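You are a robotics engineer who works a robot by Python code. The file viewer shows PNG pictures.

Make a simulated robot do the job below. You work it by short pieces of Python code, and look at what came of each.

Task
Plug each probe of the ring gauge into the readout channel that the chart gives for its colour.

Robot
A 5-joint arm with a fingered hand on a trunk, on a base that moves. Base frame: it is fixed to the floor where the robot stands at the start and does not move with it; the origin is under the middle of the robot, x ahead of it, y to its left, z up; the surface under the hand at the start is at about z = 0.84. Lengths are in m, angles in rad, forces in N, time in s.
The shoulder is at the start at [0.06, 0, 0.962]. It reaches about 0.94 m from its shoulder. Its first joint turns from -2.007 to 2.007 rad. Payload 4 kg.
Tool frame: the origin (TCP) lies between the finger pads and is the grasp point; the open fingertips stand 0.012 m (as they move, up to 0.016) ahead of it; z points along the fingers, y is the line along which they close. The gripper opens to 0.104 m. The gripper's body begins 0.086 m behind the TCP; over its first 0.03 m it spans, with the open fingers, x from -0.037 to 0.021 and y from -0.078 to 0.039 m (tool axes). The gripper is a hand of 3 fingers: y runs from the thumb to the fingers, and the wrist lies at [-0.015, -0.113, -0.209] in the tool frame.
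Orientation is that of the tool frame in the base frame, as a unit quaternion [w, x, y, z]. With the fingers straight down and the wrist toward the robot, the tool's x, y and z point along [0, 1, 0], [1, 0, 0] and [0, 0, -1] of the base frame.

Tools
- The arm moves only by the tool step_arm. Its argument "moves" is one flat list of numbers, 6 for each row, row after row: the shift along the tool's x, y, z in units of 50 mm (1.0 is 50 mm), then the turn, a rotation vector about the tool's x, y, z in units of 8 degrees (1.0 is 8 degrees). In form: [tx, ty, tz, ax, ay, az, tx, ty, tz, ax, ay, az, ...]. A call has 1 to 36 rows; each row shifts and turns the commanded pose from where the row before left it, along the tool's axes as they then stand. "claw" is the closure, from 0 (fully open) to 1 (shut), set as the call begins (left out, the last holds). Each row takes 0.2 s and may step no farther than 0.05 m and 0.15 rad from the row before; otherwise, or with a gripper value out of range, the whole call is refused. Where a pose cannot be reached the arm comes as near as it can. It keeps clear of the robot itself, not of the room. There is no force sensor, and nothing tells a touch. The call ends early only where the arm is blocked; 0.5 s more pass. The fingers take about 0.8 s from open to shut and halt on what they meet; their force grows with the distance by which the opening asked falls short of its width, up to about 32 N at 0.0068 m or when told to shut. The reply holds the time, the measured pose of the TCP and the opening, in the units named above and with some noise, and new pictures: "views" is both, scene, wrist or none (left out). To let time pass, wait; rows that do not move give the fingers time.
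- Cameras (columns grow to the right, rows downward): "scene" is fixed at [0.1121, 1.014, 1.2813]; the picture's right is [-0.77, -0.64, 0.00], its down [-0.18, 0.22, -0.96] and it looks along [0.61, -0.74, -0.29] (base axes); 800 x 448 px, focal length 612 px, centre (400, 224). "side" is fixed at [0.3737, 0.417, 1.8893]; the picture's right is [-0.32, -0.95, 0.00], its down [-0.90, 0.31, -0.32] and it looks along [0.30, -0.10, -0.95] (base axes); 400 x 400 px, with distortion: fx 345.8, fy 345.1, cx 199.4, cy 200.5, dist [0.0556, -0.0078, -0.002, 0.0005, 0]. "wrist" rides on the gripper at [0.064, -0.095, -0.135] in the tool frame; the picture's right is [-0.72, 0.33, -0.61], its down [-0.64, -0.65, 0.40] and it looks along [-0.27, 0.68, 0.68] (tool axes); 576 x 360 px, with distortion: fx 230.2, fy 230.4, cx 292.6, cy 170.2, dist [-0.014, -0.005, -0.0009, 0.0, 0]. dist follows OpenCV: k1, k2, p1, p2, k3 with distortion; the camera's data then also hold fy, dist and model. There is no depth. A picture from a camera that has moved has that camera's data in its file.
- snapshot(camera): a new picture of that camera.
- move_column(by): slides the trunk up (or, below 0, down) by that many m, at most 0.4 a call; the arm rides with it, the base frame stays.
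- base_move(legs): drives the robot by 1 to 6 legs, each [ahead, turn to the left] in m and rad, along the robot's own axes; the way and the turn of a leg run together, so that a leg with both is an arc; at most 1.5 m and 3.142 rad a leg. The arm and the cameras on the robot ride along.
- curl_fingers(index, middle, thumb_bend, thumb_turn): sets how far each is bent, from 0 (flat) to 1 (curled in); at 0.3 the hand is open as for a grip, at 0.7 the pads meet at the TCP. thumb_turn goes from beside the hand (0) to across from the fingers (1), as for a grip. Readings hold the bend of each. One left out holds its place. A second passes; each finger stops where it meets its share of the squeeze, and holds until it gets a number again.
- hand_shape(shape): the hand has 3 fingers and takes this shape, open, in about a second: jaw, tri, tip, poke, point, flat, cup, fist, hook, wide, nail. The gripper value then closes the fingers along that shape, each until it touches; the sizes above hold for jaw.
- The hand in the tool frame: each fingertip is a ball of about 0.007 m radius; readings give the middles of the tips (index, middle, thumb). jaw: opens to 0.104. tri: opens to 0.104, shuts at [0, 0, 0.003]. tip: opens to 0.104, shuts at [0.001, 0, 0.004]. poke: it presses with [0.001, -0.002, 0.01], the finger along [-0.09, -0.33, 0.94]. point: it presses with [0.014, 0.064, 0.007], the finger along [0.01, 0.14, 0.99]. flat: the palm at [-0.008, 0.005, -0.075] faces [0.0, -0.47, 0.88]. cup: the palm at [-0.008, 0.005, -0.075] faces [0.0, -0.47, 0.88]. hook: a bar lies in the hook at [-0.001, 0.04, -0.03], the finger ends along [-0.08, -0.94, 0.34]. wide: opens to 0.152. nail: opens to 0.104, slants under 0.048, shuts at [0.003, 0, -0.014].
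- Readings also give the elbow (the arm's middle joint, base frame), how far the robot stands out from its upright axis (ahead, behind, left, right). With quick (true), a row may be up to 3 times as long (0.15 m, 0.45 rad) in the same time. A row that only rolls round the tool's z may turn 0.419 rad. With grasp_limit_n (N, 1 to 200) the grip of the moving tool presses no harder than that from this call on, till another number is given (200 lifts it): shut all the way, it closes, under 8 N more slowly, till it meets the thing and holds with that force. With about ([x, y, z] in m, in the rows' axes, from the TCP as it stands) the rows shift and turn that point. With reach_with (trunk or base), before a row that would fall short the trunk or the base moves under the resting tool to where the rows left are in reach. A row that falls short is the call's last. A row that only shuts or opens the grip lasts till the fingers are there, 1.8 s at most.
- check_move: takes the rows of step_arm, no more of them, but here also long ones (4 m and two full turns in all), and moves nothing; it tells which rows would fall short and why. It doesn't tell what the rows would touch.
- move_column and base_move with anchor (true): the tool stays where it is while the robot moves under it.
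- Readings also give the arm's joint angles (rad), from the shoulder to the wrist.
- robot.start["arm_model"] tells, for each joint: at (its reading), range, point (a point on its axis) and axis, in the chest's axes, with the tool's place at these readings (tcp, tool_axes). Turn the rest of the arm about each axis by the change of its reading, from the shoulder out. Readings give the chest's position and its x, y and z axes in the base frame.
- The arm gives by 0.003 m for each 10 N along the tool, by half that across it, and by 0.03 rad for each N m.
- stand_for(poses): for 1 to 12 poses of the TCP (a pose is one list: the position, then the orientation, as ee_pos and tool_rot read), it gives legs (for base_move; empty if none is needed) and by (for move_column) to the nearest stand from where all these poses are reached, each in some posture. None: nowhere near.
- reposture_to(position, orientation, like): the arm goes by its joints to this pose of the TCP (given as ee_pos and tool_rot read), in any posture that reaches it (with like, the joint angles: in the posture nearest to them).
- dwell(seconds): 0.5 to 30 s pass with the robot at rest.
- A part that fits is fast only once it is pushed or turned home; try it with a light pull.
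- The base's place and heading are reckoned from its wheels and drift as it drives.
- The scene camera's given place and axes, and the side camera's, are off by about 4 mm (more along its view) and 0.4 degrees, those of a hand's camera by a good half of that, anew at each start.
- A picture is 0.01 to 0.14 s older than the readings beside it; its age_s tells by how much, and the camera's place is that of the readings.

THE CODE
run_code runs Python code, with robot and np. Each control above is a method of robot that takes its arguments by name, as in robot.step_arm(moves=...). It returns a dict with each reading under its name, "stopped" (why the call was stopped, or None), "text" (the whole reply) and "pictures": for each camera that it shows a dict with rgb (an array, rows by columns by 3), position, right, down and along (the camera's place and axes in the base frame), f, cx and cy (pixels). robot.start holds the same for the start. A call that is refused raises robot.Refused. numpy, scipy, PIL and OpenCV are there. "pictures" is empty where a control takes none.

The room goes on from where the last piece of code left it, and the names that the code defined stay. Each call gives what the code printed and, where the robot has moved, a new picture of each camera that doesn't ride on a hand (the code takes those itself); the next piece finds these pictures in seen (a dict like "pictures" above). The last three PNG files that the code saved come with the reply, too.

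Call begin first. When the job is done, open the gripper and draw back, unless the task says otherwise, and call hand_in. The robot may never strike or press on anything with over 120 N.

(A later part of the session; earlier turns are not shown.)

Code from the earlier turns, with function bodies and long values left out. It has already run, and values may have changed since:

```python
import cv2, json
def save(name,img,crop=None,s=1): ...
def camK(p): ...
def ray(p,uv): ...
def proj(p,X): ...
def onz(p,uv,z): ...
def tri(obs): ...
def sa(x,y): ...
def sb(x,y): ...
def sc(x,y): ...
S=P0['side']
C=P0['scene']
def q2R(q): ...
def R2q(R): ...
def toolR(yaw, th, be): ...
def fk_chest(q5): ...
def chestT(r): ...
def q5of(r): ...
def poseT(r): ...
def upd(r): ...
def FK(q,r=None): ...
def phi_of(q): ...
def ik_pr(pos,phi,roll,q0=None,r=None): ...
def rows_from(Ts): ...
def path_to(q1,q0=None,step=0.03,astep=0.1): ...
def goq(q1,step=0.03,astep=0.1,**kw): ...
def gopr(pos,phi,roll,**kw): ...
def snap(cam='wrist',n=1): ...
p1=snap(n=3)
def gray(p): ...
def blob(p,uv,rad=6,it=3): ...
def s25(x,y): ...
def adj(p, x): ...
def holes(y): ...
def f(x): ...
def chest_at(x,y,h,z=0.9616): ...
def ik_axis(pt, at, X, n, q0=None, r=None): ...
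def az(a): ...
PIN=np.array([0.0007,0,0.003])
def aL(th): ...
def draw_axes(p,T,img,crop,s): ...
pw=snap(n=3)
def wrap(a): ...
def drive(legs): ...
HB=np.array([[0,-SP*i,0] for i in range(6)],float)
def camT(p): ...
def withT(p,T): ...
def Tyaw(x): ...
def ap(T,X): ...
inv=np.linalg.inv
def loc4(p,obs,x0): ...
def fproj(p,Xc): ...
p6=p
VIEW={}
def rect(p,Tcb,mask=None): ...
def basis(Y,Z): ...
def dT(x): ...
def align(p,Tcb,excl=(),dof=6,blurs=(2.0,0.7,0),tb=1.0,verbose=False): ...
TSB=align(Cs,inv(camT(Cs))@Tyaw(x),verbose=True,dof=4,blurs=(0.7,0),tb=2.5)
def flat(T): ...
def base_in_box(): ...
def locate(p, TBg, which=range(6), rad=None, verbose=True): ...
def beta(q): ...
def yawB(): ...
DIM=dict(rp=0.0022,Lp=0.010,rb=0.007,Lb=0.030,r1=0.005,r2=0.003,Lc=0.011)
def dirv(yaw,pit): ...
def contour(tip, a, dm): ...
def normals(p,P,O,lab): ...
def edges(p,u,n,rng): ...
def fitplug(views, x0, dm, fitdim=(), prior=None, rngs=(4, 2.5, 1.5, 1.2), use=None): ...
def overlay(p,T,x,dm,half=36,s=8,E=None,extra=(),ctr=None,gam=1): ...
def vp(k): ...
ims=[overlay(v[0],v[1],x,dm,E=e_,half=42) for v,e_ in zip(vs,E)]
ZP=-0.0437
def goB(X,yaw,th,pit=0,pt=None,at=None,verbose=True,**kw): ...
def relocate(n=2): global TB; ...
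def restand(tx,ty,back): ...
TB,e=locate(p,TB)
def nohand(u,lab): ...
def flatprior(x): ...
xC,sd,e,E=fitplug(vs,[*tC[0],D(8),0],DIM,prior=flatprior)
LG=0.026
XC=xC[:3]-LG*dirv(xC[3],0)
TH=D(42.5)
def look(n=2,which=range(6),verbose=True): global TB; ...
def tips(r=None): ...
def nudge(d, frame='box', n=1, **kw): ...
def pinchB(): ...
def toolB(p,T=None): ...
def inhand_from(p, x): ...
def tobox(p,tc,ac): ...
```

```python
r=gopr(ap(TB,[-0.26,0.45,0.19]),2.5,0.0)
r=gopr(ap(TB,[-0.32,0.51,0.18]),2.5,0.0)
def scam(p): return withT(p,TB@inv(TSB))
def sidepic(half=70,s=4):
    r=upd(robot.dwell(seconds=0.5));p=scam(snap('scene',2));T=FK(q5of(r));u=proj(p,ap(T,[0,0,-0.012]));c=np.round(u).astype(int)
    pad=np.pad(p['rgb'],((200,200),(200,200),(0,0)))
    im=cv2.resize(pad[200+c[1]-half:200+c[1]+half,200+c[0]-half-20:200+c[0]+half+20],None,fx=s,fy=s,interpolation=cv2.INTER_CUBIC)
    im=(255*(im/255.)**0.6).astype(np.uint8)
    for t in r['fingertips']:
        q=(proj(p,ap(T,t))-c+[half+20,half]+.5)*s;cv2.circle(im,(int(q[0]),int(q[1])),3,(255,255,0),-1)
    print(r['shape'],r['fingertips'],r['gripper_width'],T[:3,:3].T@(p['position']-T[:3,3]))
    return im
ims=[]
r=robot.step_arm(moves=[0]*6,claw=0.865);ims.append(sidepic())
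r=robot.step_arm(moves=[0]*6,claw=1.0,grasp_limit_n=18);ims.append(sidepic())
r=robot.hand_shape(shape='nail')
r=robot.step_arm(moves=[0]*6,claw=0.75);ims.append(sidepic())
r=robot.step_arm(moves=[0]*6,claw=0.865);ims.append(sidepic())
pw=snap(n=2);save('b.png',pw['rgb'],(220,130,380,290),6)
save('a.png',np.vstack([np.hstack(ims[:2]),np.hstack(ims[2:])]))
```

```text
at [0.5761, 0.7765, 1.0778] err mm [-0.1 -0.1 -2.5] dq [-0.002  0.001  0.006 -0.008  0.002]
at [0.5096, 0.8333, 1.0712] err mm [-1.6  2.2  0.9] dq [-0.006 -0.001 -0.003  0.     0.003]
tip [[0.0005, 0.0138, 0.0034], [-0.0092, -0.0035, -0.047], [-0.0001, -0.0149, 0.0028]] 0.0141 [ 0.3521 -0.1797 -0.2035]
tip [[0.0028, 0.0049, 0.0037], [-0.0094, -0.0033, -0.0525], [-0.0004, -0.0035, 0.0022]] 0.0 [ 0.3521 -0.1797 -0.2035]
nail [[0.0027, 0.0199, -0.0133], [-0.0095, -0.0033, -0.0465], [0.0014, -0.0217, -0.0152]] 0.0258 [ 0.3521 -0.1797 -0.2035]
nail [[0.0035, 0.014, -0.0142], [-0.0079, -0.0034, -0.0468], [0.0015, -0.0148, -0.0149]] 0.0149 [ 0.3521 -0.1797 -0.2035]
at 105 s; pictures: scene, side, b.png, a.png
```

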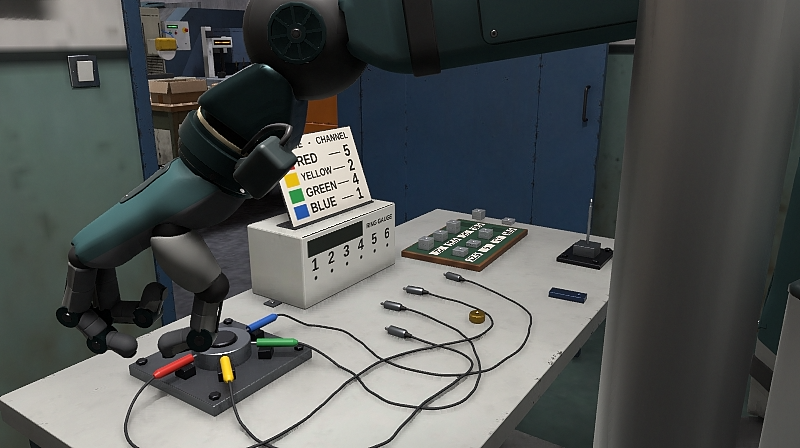

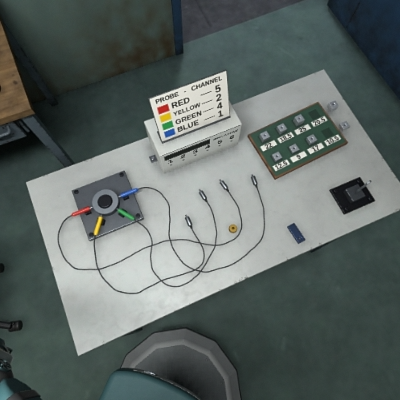

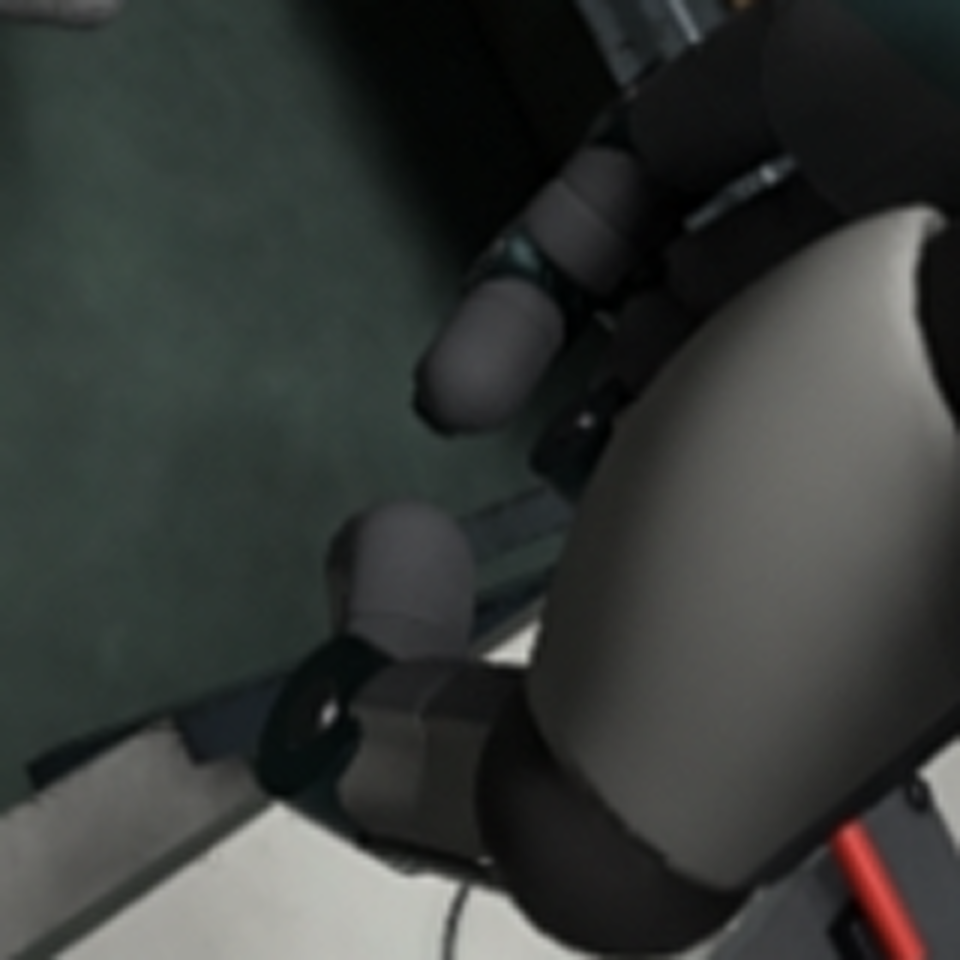

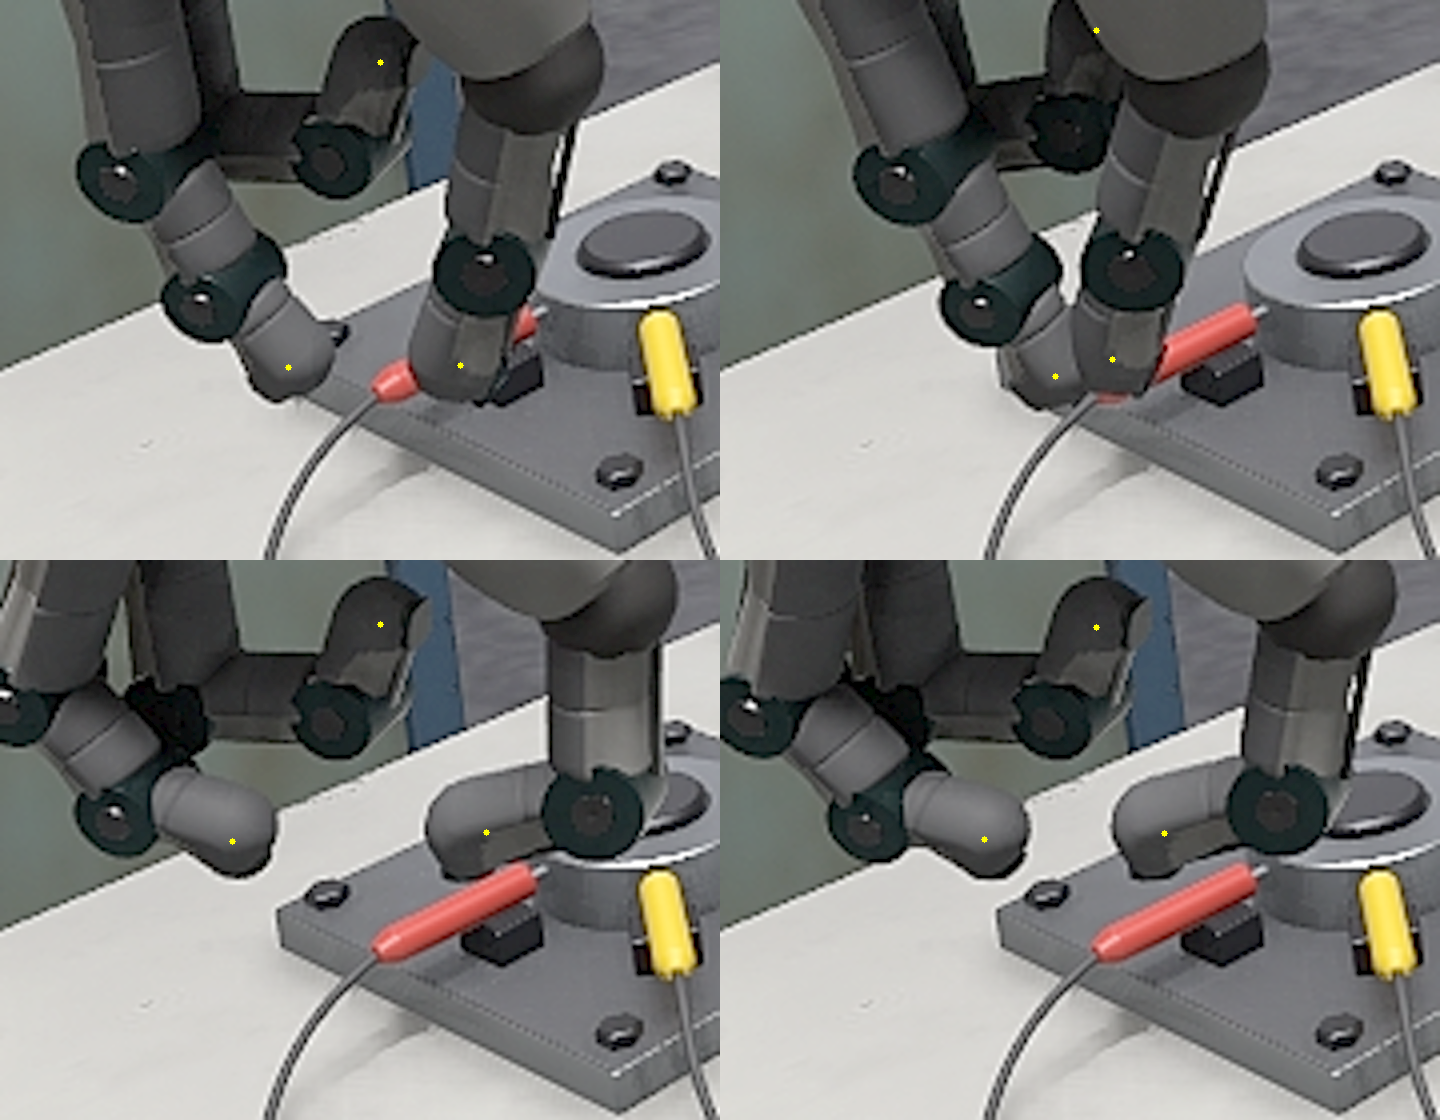

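```python
r=upd(robot.hand_shape(shape='tip'))
r=gopr(ap(TB,[-0.25,0.42,0.19]),2.5,0.0,claw=0.76)
r=gopr(ap(TB,[-0.20,0.10,0.17]),2.4,0.6)
r=goB(XC+[-0.03,0,0.10],xC[3],TH)
r=goB(XC+[0,0,0.012],xC[3],TH,step=0.015)
p=look(2)
def keepfree(u,lab):
    return (lab!=3)&(u[:,0]<UMAX)
UMAX=268
def topfree(u,lab):
    k=(lab!=3)&(u[:,0]<262); k[:12]|=False
    return k
x,sd,e,E=fitplug([(p,inv(camT(p))@TB,nohand)],xC,DIM,prior=flatprior);print(x,sd,e)
save('a.png',overlay(p,inv(camT(p))@TB,x,DIM,half=45,s=8,E=E[0]))
print(ap(toolB(p),np.array(r['fingertips'])),r['fingertips'])
```

```text
at [0.5911, 0.7435, 1.0795] err mm [ 2.3 -4.1 -0.8] dq [ 0.007  0.002  0.004 -0.005 -0.009]
at [0.6665, 0.4365, 1.064] err mm [0.  3.3 3.7] dq [-0.006 -0.    -0.007  0.01   0.004]
at [-0.152  -0.1358  0.0588] beta -3.2 q [-0.072  0.379  1.81  -0.033  0.941]
at [-0.1148 -0.1346 -0.0328] beta 0.3 q [-0.106  0.6    1.728 -0.127  0.995]
box [0.875  0.3511 0.8924 0.085 ] rms 0.028 [2, 3, 4, 5, 6]
[-0.0909 -0.1299 -0.0437 -0.0591 -0.0001] [0.0003 0.0163 0.0003 6.8379 0.02  ] 0.08975274792981833
[[-0.1113 -0.156  -0.0338]
 [-0.1554 -0.1394 -0.0031]
 [-0.1169 -0.1172 -0.0341]] [[0.0005, 0.019, 0.0036], [-0.009, -0.0037, -0.047], [0.0002, -0.0202, 0.0038]]
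at 116 s; pictures: scene, side, a.png
```

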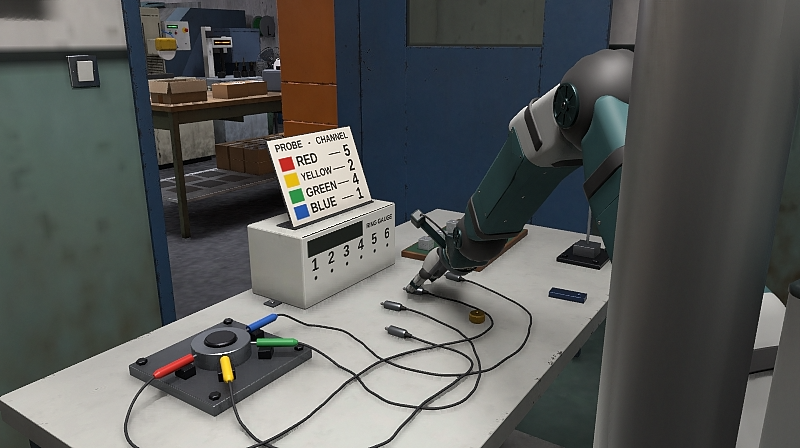

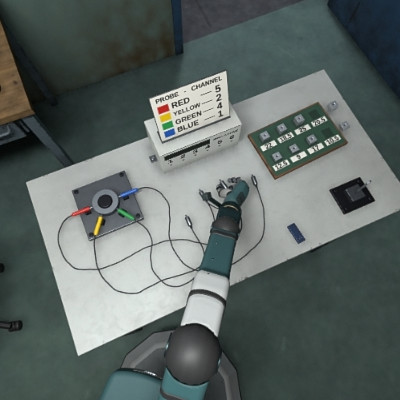

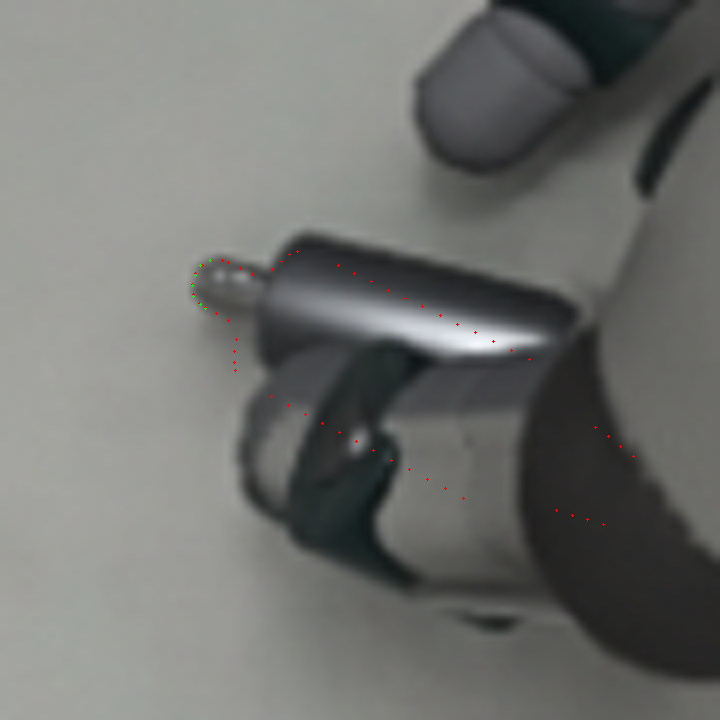

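```python
NS=19
def upper(u,lab,nfront=12,nlow=0):
    k=np.zeros(len(u),bool);up=0 if u[:12,1].mean()<u[NS:NS+12,1].mean() else 1
    k[up*NS:up*NS+nfront]=True;k[(1-up)*NS:(1-up)*NS+nlow]=True;k[lab==0]=True
    i=np.where(lab==2)[0];a,b=(i[:4],i[4:]) if u[i[:4],1].mean()<u[i[4:],1].mean() else (i[4:],i[:4])
    k[a]=True
    if nlow: k[b]=True
    return k
x,sd,e,E=fitplug([(p,inv(camT(p))@TB,upper)],xC,DIM,prior=flatprior);print(x,sd,e);xC=x
XC=xC[:3]-LG*dirv(xC[3],0)
def pinch(p): return ap(toolB(p),PIN)
r=nudge(XC+[0,0,0.004]-pinch(p),n=3);p=look(1,verbose=False);print(pinch(p))
for i in range(5):
    r=nudge([0,0,-0.001]);p=look(1,verbose=False);print(pinch(p),ap(inv(TB)@FK(q5of(r)),PIN),r['fingertips'][0],r['fingertips'][2])
r=upd(robot.step_arm(moves=[0]*6,claw=1.0,grasp_limit_n=4));print(r['time_s'],r['fingertips'],r['gripper_width'])
CT=(272,212);ims=[]
def crop(p,c=CT,half=36,s=6): return cv2.resize(p['rgb'][c[1]-half:c[1]+half,c[0]-half:c[0]+half],None,fx=s,fy=s,interpolation=cv2.INTER_CUBIC)
p=look(1,verbose=False);ims.append(crop(p));print(pinch(p))
for i in range(5):
    r=nudge([0,0,0.002]);p=look(1,verbose=False);ims.append(crop(p));print(r['time_s'],pinch(p),r['fingertips'][0],r['fingertips'][2],r['gripper_width'])
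save('a.png',np.vstack([np.hstack(ims[:3]),np.hstack(ims[3:])]))
```

```text
[-0.0909 -0.1295 -0.0436  0.1729  0.0002] [0.0002 0.0002 0.0003 0.0115 0.0156] 0.1965376106613643
[-0.1182 -0.1339 -0.0393]
[-0.1181 -0.1338 -0.0402] [-0.1192 -0.1322 -0.0423] [0.0005, 0.019, 0.0036] [0.0002, -0.0202, 0.0038]
[-0.1172 -0.133  -0.0402] [-0.1168 -0.1313 -0.0414] [0.0005, 0.019, 0.0036] [0.0002, -0.0202, 0.0038]
[-0.1177 -0.1333 -0.0415] [-0.1182 -0.1308 -0.0428] [0.0005, 0.019, 0.0036] [0.0002, -0.0202, 0.0038]
[-0.1178 -0.1332 -0.0419] [-0.1185 -0.1308 -0.0438] [0.0005, 0.019, 0.0036] [0.0002, -0.0202, 0.0038]
[-0.1176 -0.133  -0.0422] [-0.1188 -0.1308 -0.0446] [0.0005, 0.019, 0.0036] [0.0008, -0.0203, 0.0029]
119.4 [[0.0008, 0.0151, 0.0037], [-0.009, -0.0037, -0.047], [0.0014, -0.0151, 0.0025]] 0.0163
[-0.1178 -0.1333 -0.0421]
120.3 [-0.118  -0.1331 -0.042 ] [0.0009, 0.0107, 0.0038] [0.0006, -0.0131, 0.0027] 0.009
121.0 [-0.118  -0.1333 -0.0407] [0.0009, 0.0107, 0.0038] [-0.0004, -0.0134, 0.0034] 0.008
121.3 [-0.1172 -0.1341 -0.0385] [0.0009, 0.0107, 0.0038] [-0.0004, -0.0134, 0.0034] 0.008
121.8 [-0.118  -0.1332 -0.0356] [0.0009, 0.0107, 0.0038] [-0.0004, -0.0134, 0.0034] 0.008
122.3 [-0.117  -0.1341 -0.034 ] [0.0009, 0.0107, 0.0038] [-0.0004, -0.0134, 0.0034] 0.008
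at 122 s; pictures: scene, side, a.png
```

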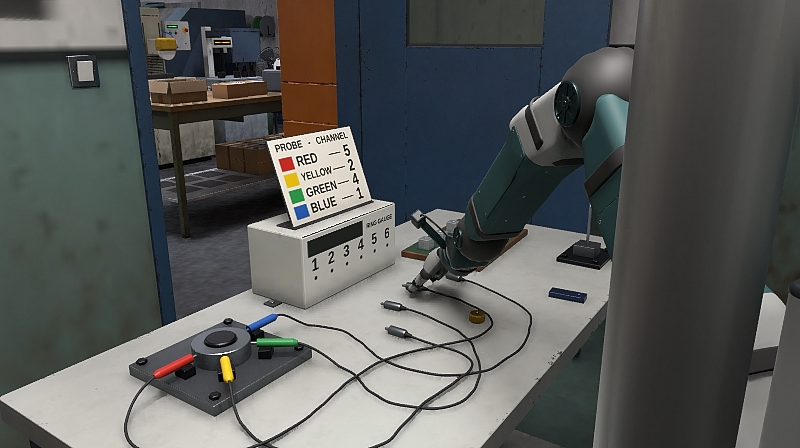

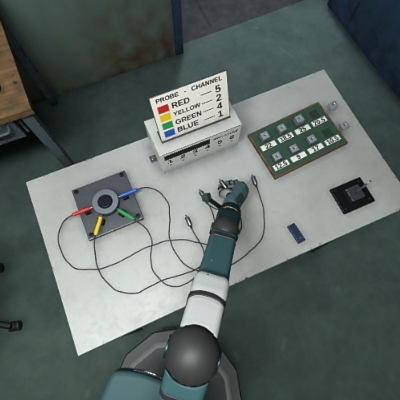

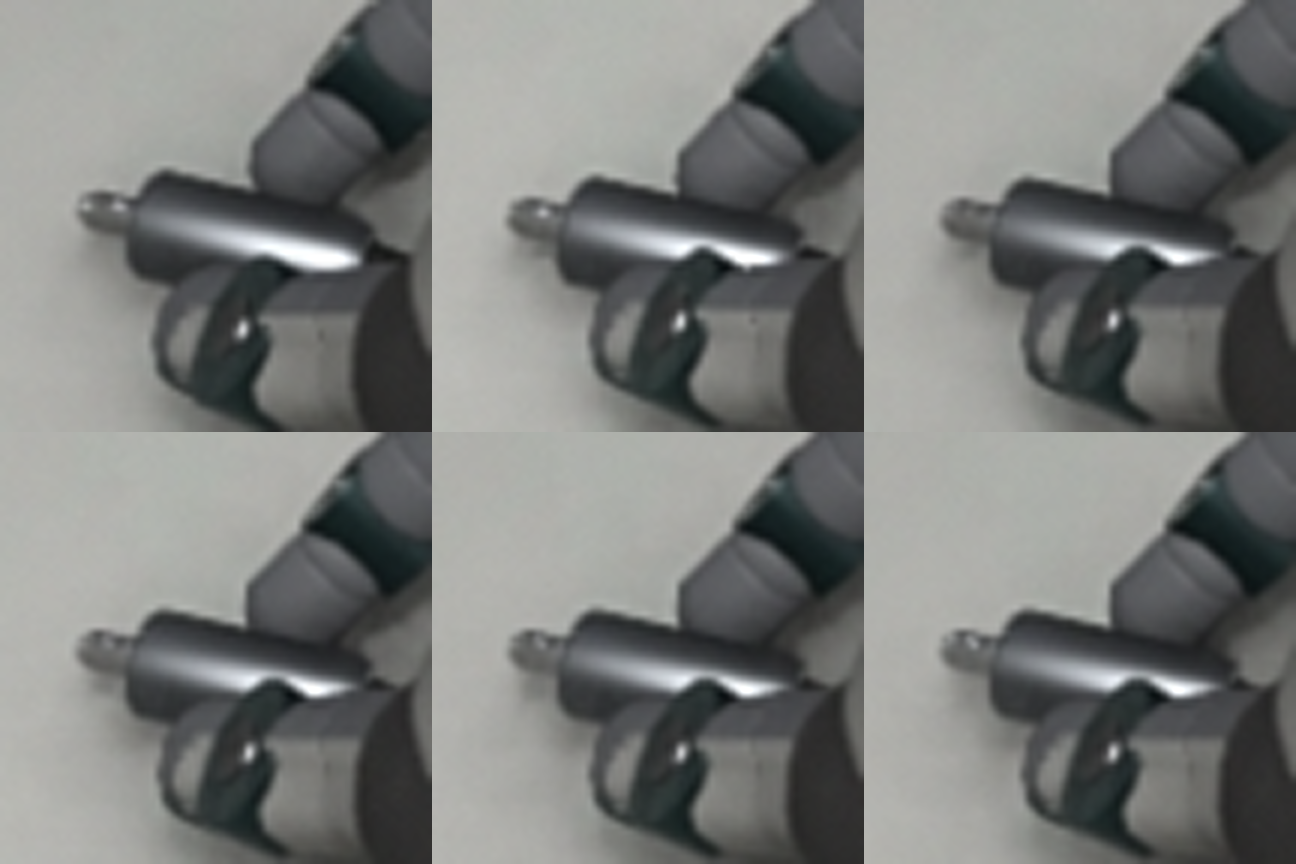

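```python
ims=[]
def fit_hand(p,x0,keep=None,prior=None,rngs=(3,2,1.2)):
    keep=keep or (lambda u,lab:upper(u,lab,nfront=10,nlow=2))
    return fitplug([(p,inv(camT(p))@TB,keep)],x0,DIM,prior=prior,rngs=rngs)
x0=xC+[0,0,0.007,0,0]
for i in range(3):
    p=look(1,verbose=False)
    x,sd,e,E=fit_hand(p,x0,prior=lambda x:np.array([(x[1]-x0[1])/0.0003,(x[3]-x0[3])/0.02]));print(x,sd,e,pinch(p));ims.append(overlay(p,inv(camT(p))@TB,x,DIM,half=32,s=7,E=E[0],ctr=CT))
    if i<2: r=upd(robot.dwell(seconds=2));print(r['fingertips'])
save('a.png',np.hstack(ims))
ps=snap('scene',3);save('b.png',ps['rgb'],(385,255,455,310),14)
```

```text
[-0.0884 -0.1292 -0.0402  0.1904  0.0016] [0.0006 0.0005 0.0009 0.0135 0.0184] 0.20849584569813742 [-0.117  -0.1341 -0.034 ]
[[0.0009, 0.0107, 0.0038], [-0.0079, -0.003, -0.0522], [-0.0004, -0.0134, 0.0034]]
[-0.0884 -0.1291 -0.0401  0.1931  0.0052] [0.0007 0.0006 0.0011 0.0137 0.0186] 0.22361544418042437 [-0.1171 -0.134  -0.034 ]
[[0.0009, 0.0107, 0.0038], [-0.0079, -0.003, -0.0522], [0.0008, -0.0126, 0.0034]]
[-0.0884 -0.1293 -0.0395  0.18    0.0148] [0.0005 0.0004 0.0008 0.0118 0.018 ] 0.21767058038593162 [-0.1171 -0.134  -0.034 ]
at 126 s; pictures: scene, side, a.png, b.png
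```

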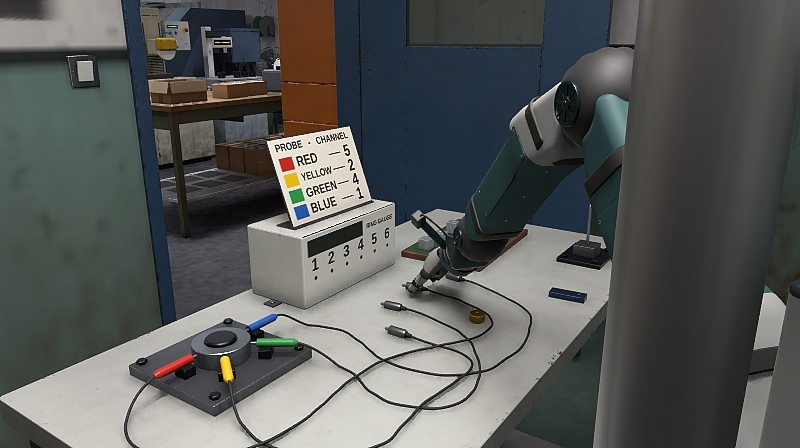

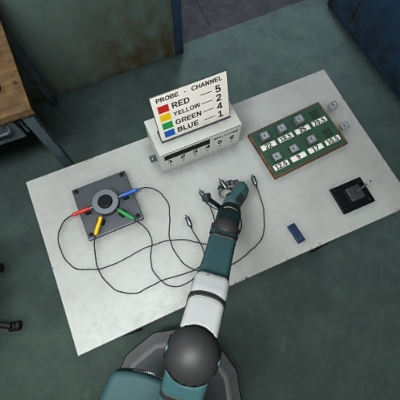

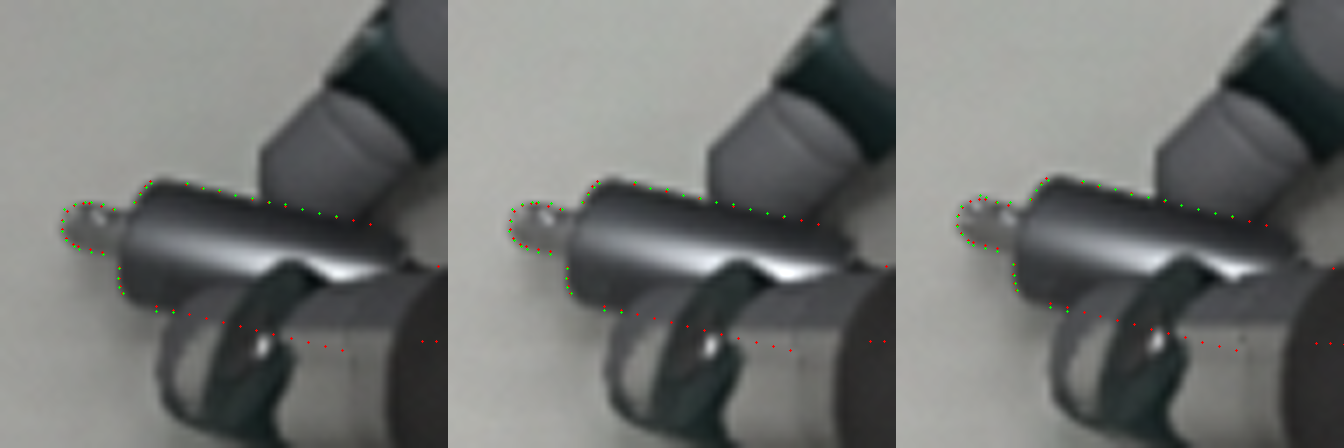

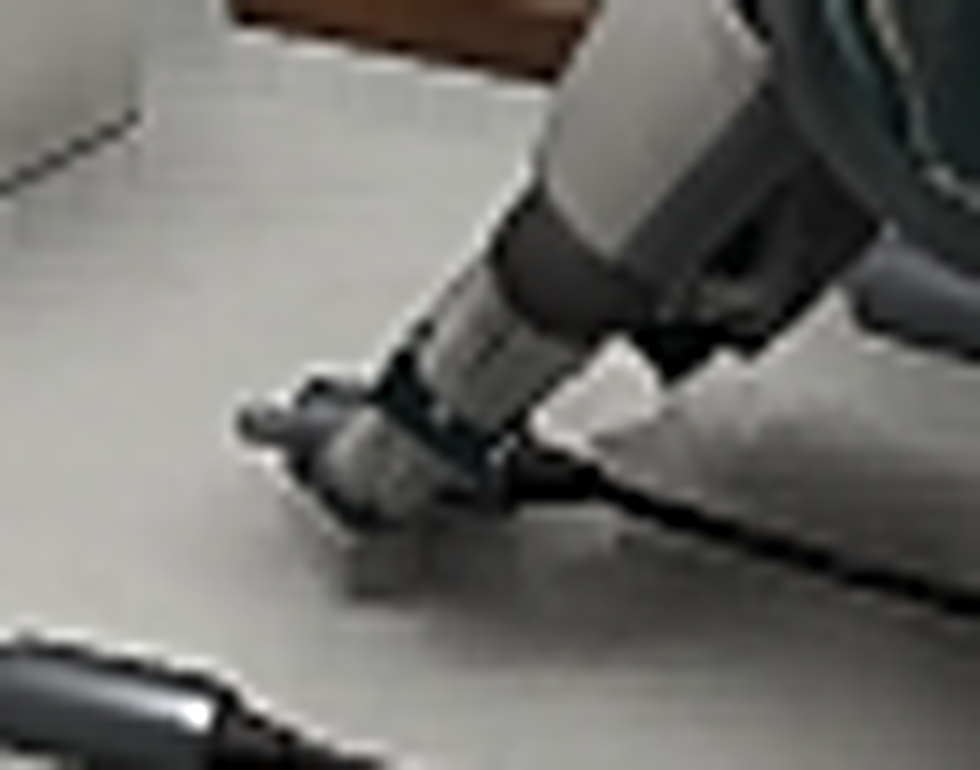

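```python
ims=[];ims2=[]
def scenecrop(ps,X,half=22,s=10):
    c=np.round(fproj(ps,ap(TSB,np.atleast_2d(X)))[0]).astype(int);return crop(ps,c,half,s)
def keepS(u,lab): return upper(u,lab,nfront=2,nlow=1)
r=upd(robot.step_arm(moves=[0]*6,claw=1.0,grasp_limit_n=7))
for i in range(3):
    r=upd(robot.dwell(seconds=1.5));print(r['fingertips'])
    p=look(1,verbose=False)
    x,sd,e,E=fit_hand(p,x0,prior=lambda x:np.array([(x[1]-x0[1])/0.0003,(x[3]-x0[3])/0.02]));print(x,e);ims.append(overlay(p,inv(camT(p))@TB,x,DIM,half=32,s=7,E=E[0],ctr=CT))
ps=snap('scene',3)
save('a.png',np.hstack(ims));save('b.png',overlay(ps,TSB,x,DIM,half=24,s=18))
```

```text
[[0.0009, 0.0107, 0.0038], [-0.0079, -0.003, -0.0522], [0.0008, -0.0126, 0.0034]]
[-0.0883 -0.1293 -0.0395  0.1816  0.0204] 0.20056039340163212
[[0.0009, 0.0107, 0.0038], [-0.0079, -0.003, -0.0522], [0.0008, -0.0126, 0.0034]]
[-0.0884 -0.1293 -0.0395  0.1812  0.0199] 0.20620699457731811
[[0.0009, 0.0107, 0.0038], [-0.0079, -0.003, -0.0522], [0.0008, -0.0126, 0.0034]]
[-0.0884 -0.1293 -0.0394  0.1816  0.0233] 0.21501643966357295
at 131 s; pictures: scene, side, a.png, b.png
```

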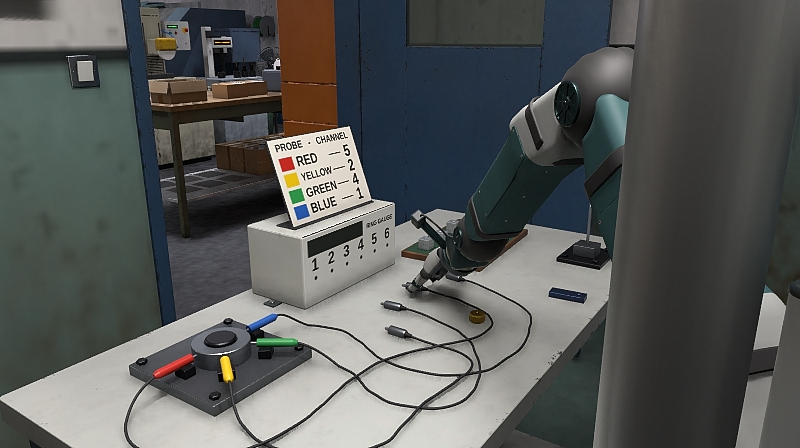

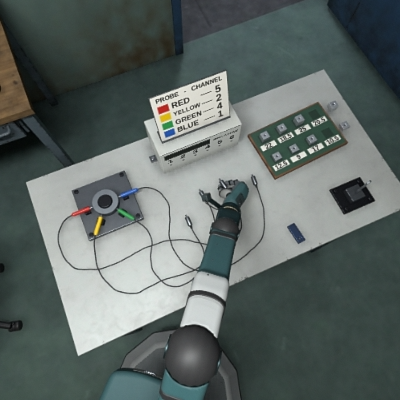

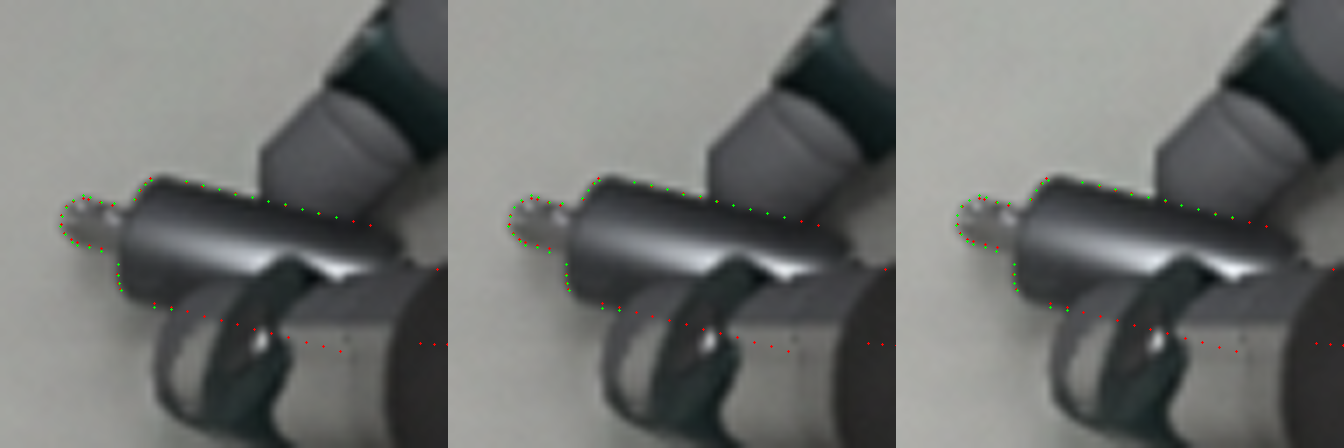

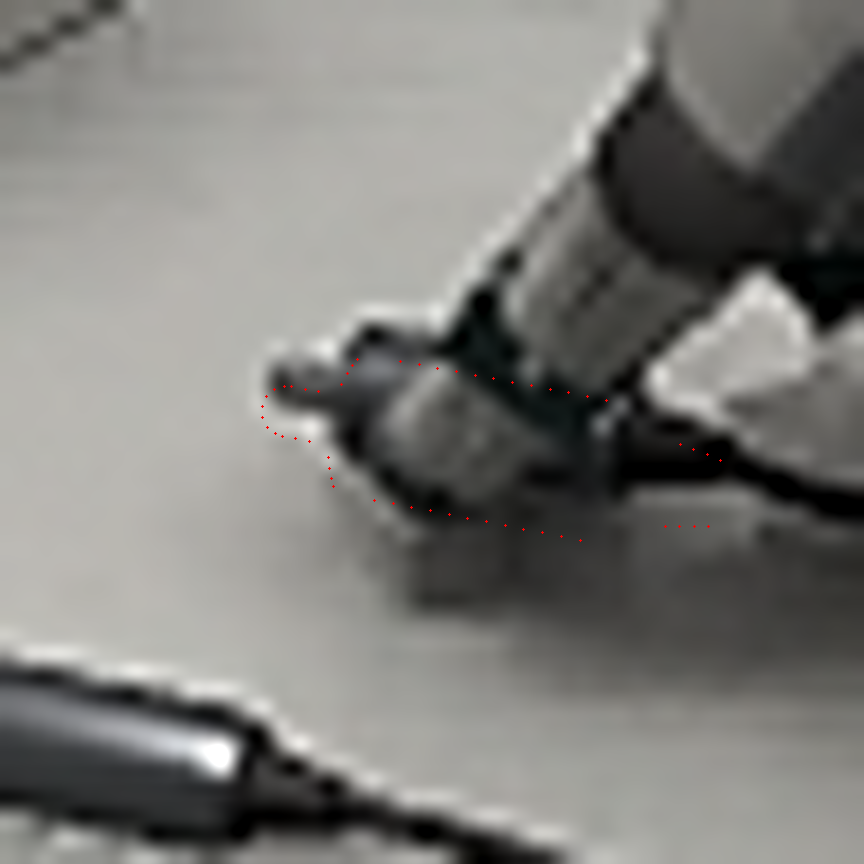

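```python
vs=[(*VIEW[k],None) for k in['p1','p3','p5','p7']]
xB,sd,e,E=fitplug(vs,[-0.0955,-0.055,-0.0437,0.0934,0],DIM,fitdim=('r1','r2'),prior=lambda x:np.array([(x[2]-ZP)/0.0005,x[4]/0.02]));print(xB,e)
DIM.update(r1=xB[5],r2=xB[6]);xB=xB[:5]
Cs=snap('scene',2)
print('scene holes',[np.round(blob(Cs,u,3)[:2]-u,2).tolist() for u in fproj(Cs,ap(TSB,HB))])
PT_=ap(inv(toolB(p)),x[:3]);AT_=toolB(p)[:3,:3].T@dirv(x[3],x[4]);print(PT_,AT_)
PT_=PIN+0.028*aL(TH)
r=nudge([0.005,0,0.02],n=4)
r=goB(HB[4]+[-0.028,0,0],0,TH,pt=PT_,step=0.008,astep=0.03)
p=look(2,which=[2,3,5]);print(r['fingertips'])
ps=snap('scene',3)
T=toolB(p);a=T[:3,:3]@aL(TH);x0=np.r_[ap(T,PT_),np.arctan2(a[1],a[0]),np.arcsin(a[2])];print(x0)
save('a.png',np.hstack([overlay(p,inv(camT(p))@TB,x0,DIM,half=48,s=8),overlay(ps,TSB,x0,DIM,half=24,s=16)]))
```

```text
[-0.0954 -0.0548 -0.0436  0.1088  0.015   0.0046  0.0024] 0.5398885548263687
scene holes [[0.26, -0.26], [0.2, -0.19], [0.12, -0.13], [0.05, -0.11], [0.3, -0.26], [0.02, -0.12]]
[ 0.0184 -0.0006  0.0266] [ 0.7513 -0.0406  0.6587]
at [-0.0294 -0.1689  0.0002] beta 14.6 q [-0.124  0.749  1.278  0.346  1.234]
box [0.8752 0.3492 0.8934 0.0861] rms 0.034 [3, 4, 6]
[[0.0009, 0.0107, 0.0038], [-0.0079, -0.003, -0.0522], [0.0008, -0.0126, 0.0034]]
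[-0.0275 -0.1684  0.0017 -0.0004  0.005 ]
at 135 s; pictures: scene, side, a.png
```

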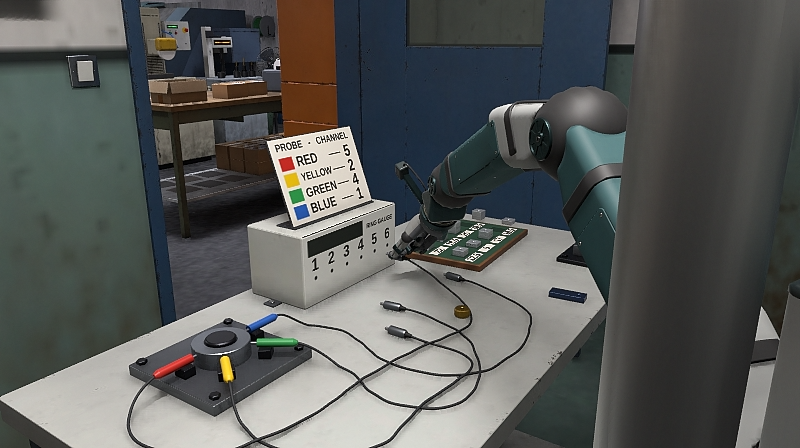

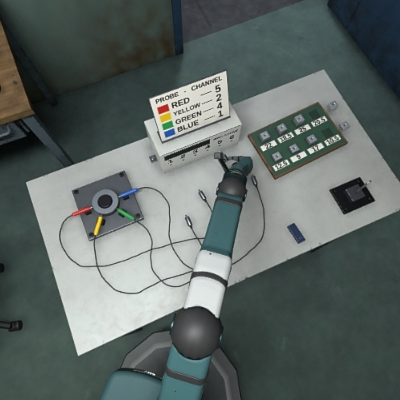

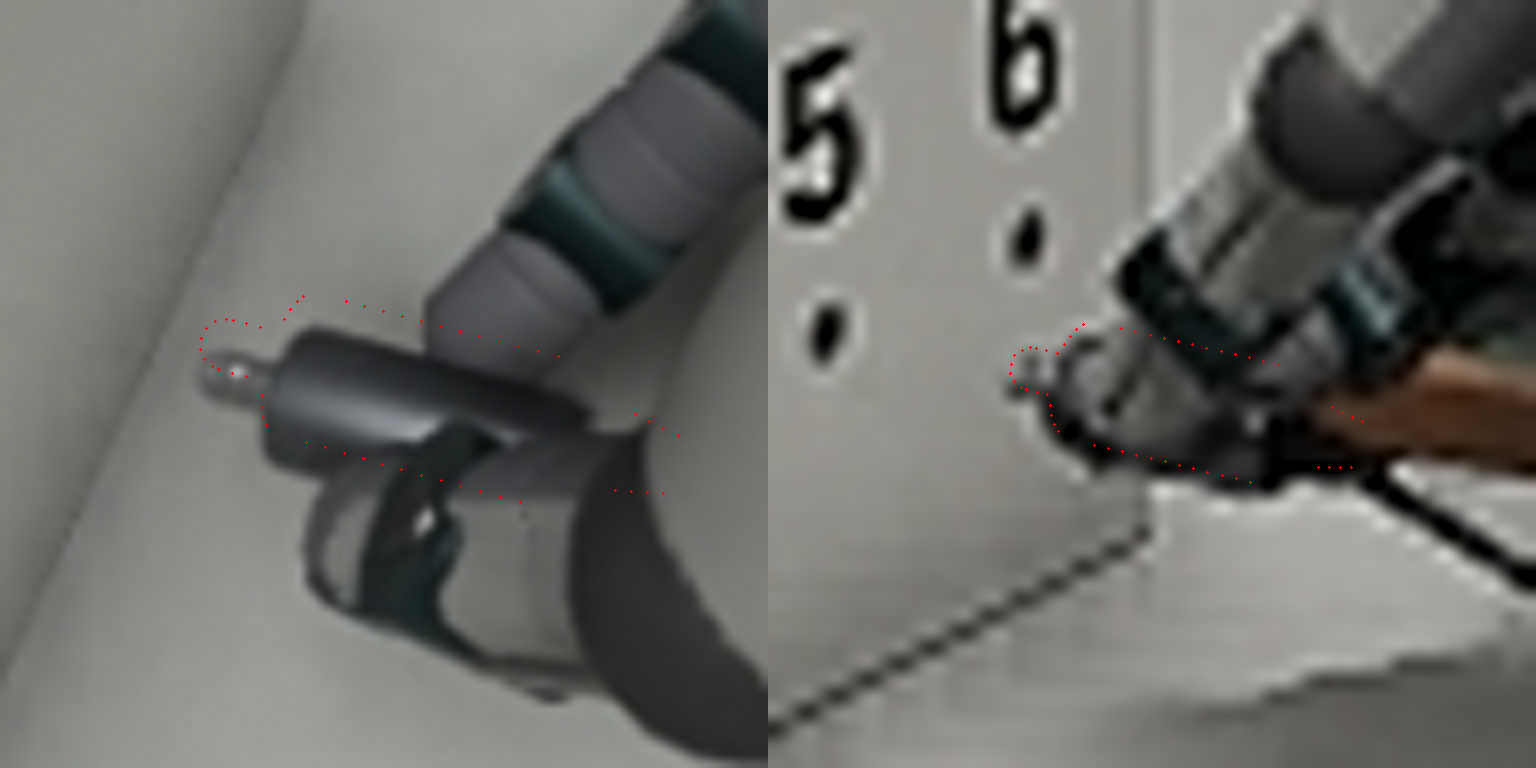

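```python
def ringpos(p):
    im=p['rgb'].astype(float);m=(im[...,0]>im[...,2]*1.8+12)&(im[...,1]>im[...,2]*1.4+6)&(im[...,1]>0.55*im[...,0])
    box=np.zeros_like(m);box[290:345,420:520]=1;yy,xx=np.nonzero(m&box);uv=(xx.mean(),yy.mean())
    return onz(withT(p,inv(TSB)),uv,-0.0507+0.007),uv,len(xx)
R0=ringpos(C);print(R0);print(ringpos(ps),np.linalg.norm(ringpos(ps)[0]-R0[0]))
sd_=snap('side',2)
save('a.png',np.hstack([cv2.resize(S['rgb'][170:300,140:280],None,fx=5,fy=5,interpolation=cv2.INTER_CUBIC),cv2.resize(sd_['rgb'][170:300,140:280],None,fx=5,fy=5,interpolation=cv2.INTER_CUBIC)]))
save('b.png',ps['rgb'],(330,230,560,420),6)
save('c.png',np.hstack([crop(p1,(25,262),24,12),crop(p6,(321,275),24,12)]))
```

```text
(array([-0.2554, -0.0996, -0.0437]), (np.float64(476.6829268292683), np.float64(316.7012195121951)), 164)
(array([-0.2262, -0.1033, -0.0437]), (np.float64(461.8157894736842), np.float64(311.5921052631579)), 152) 0.029477279460162445
at 135 s; pictures: a.png, b.png, c.png
```

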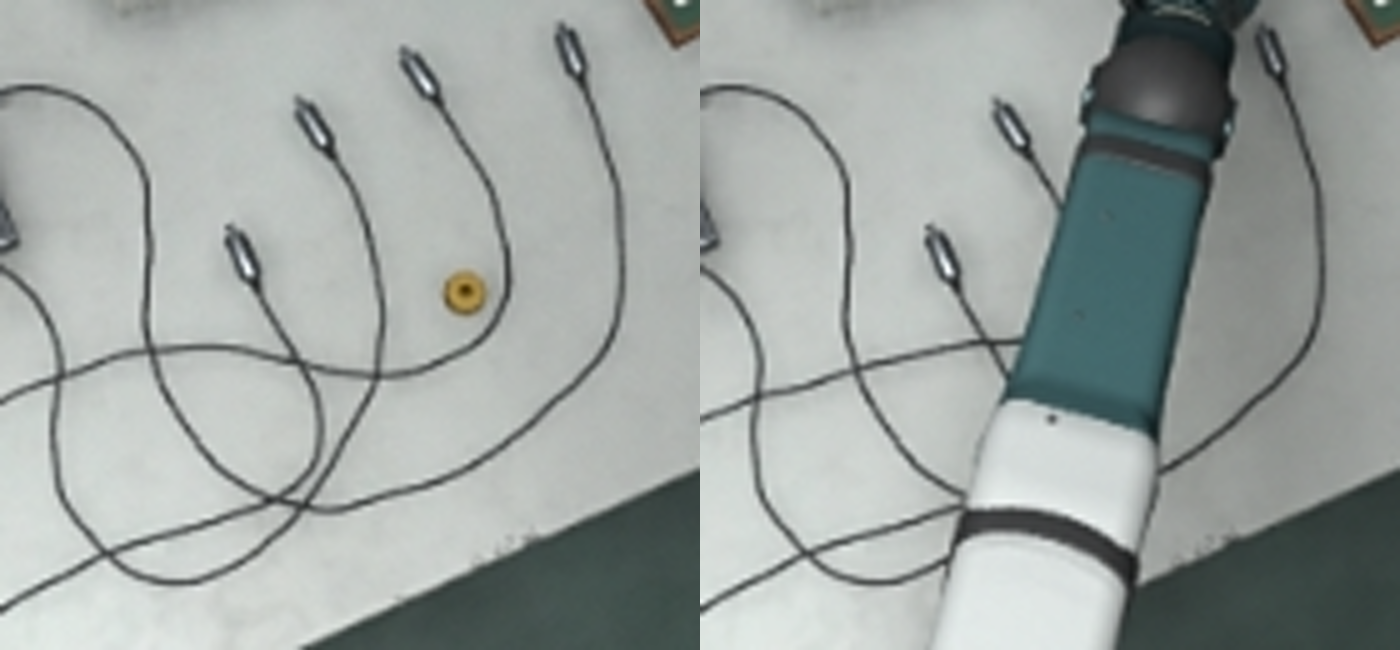

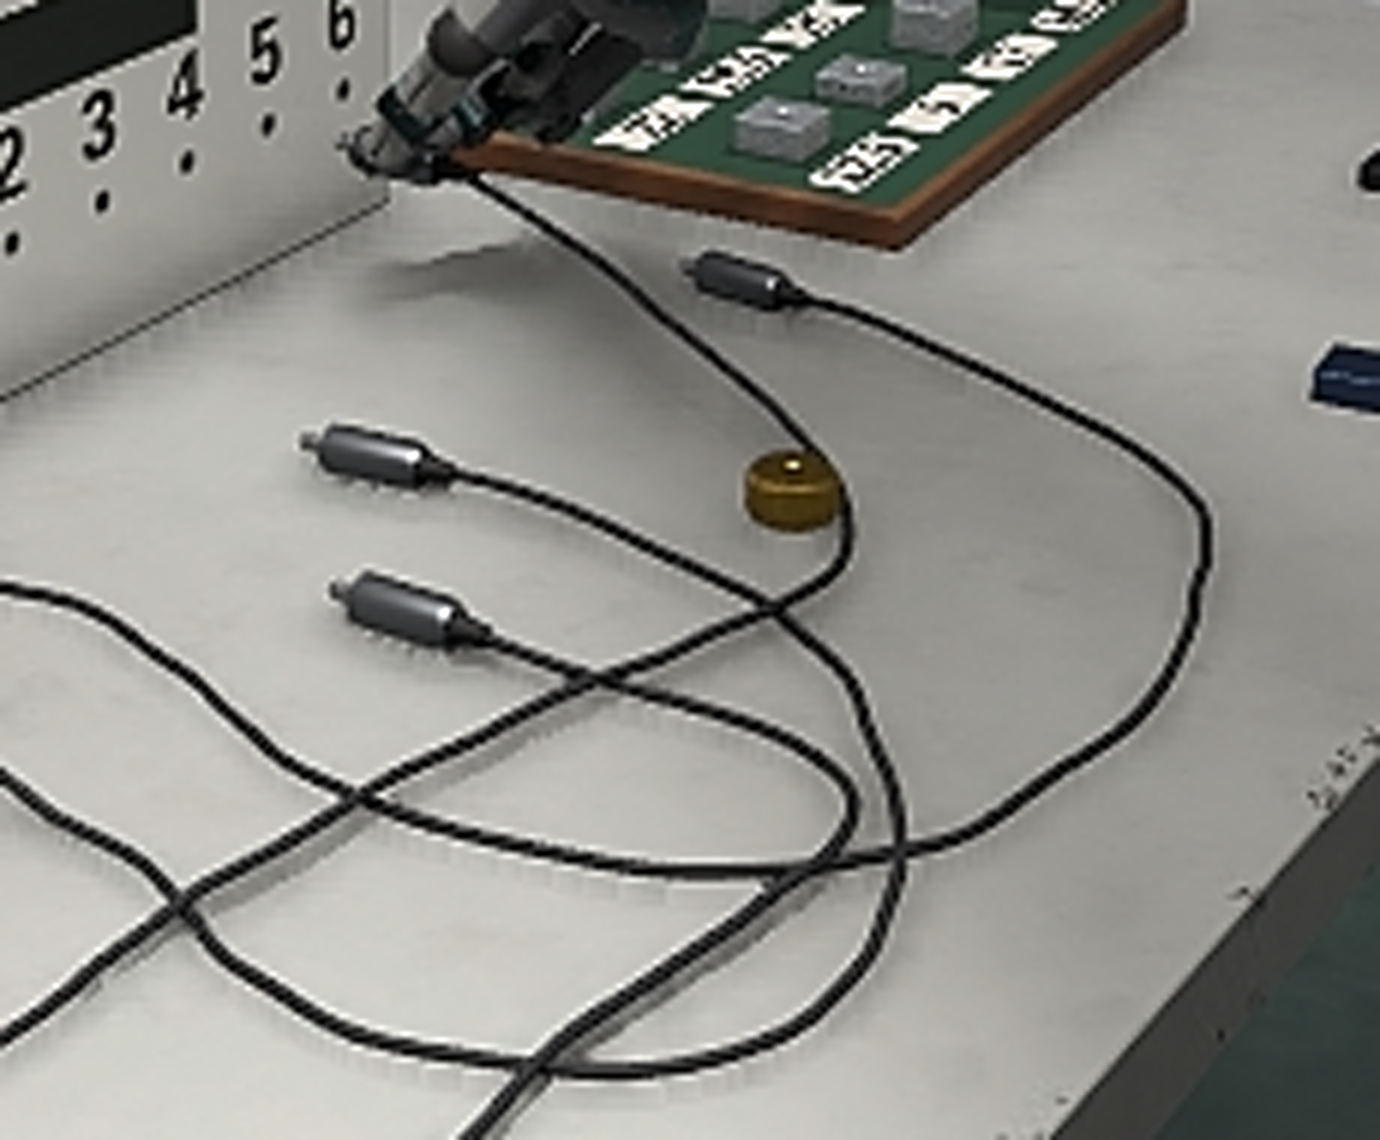

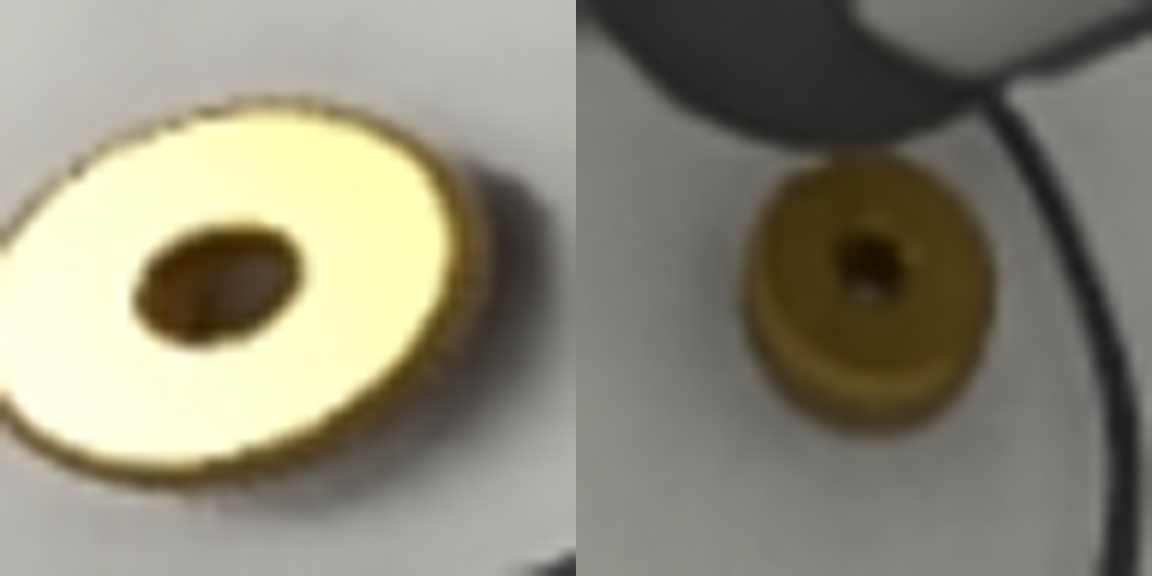

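```python
r=nudge([-0.035,0.005,0.075],n=12)
ps=snap('scene',2);print(ringpos(ps),r['fingertips']);save('a.png',ps['rgb'],(330,190,560,400),5)
p=snap();save('b.png',crop(p,half=48,s=8))
```

```text
(array([-0.2233, -0.1028, -0.0437]), (np.float64(460.13392857142856), np.float64(311.2857142857143)), 112) [[0.0012, 0.0117, 0.004], [-0.0079, -0.003, -0.0522], [0.0, -0.0118, 0.0025]]
at 138 s; pictures: scene, side, a.png, b.png
```

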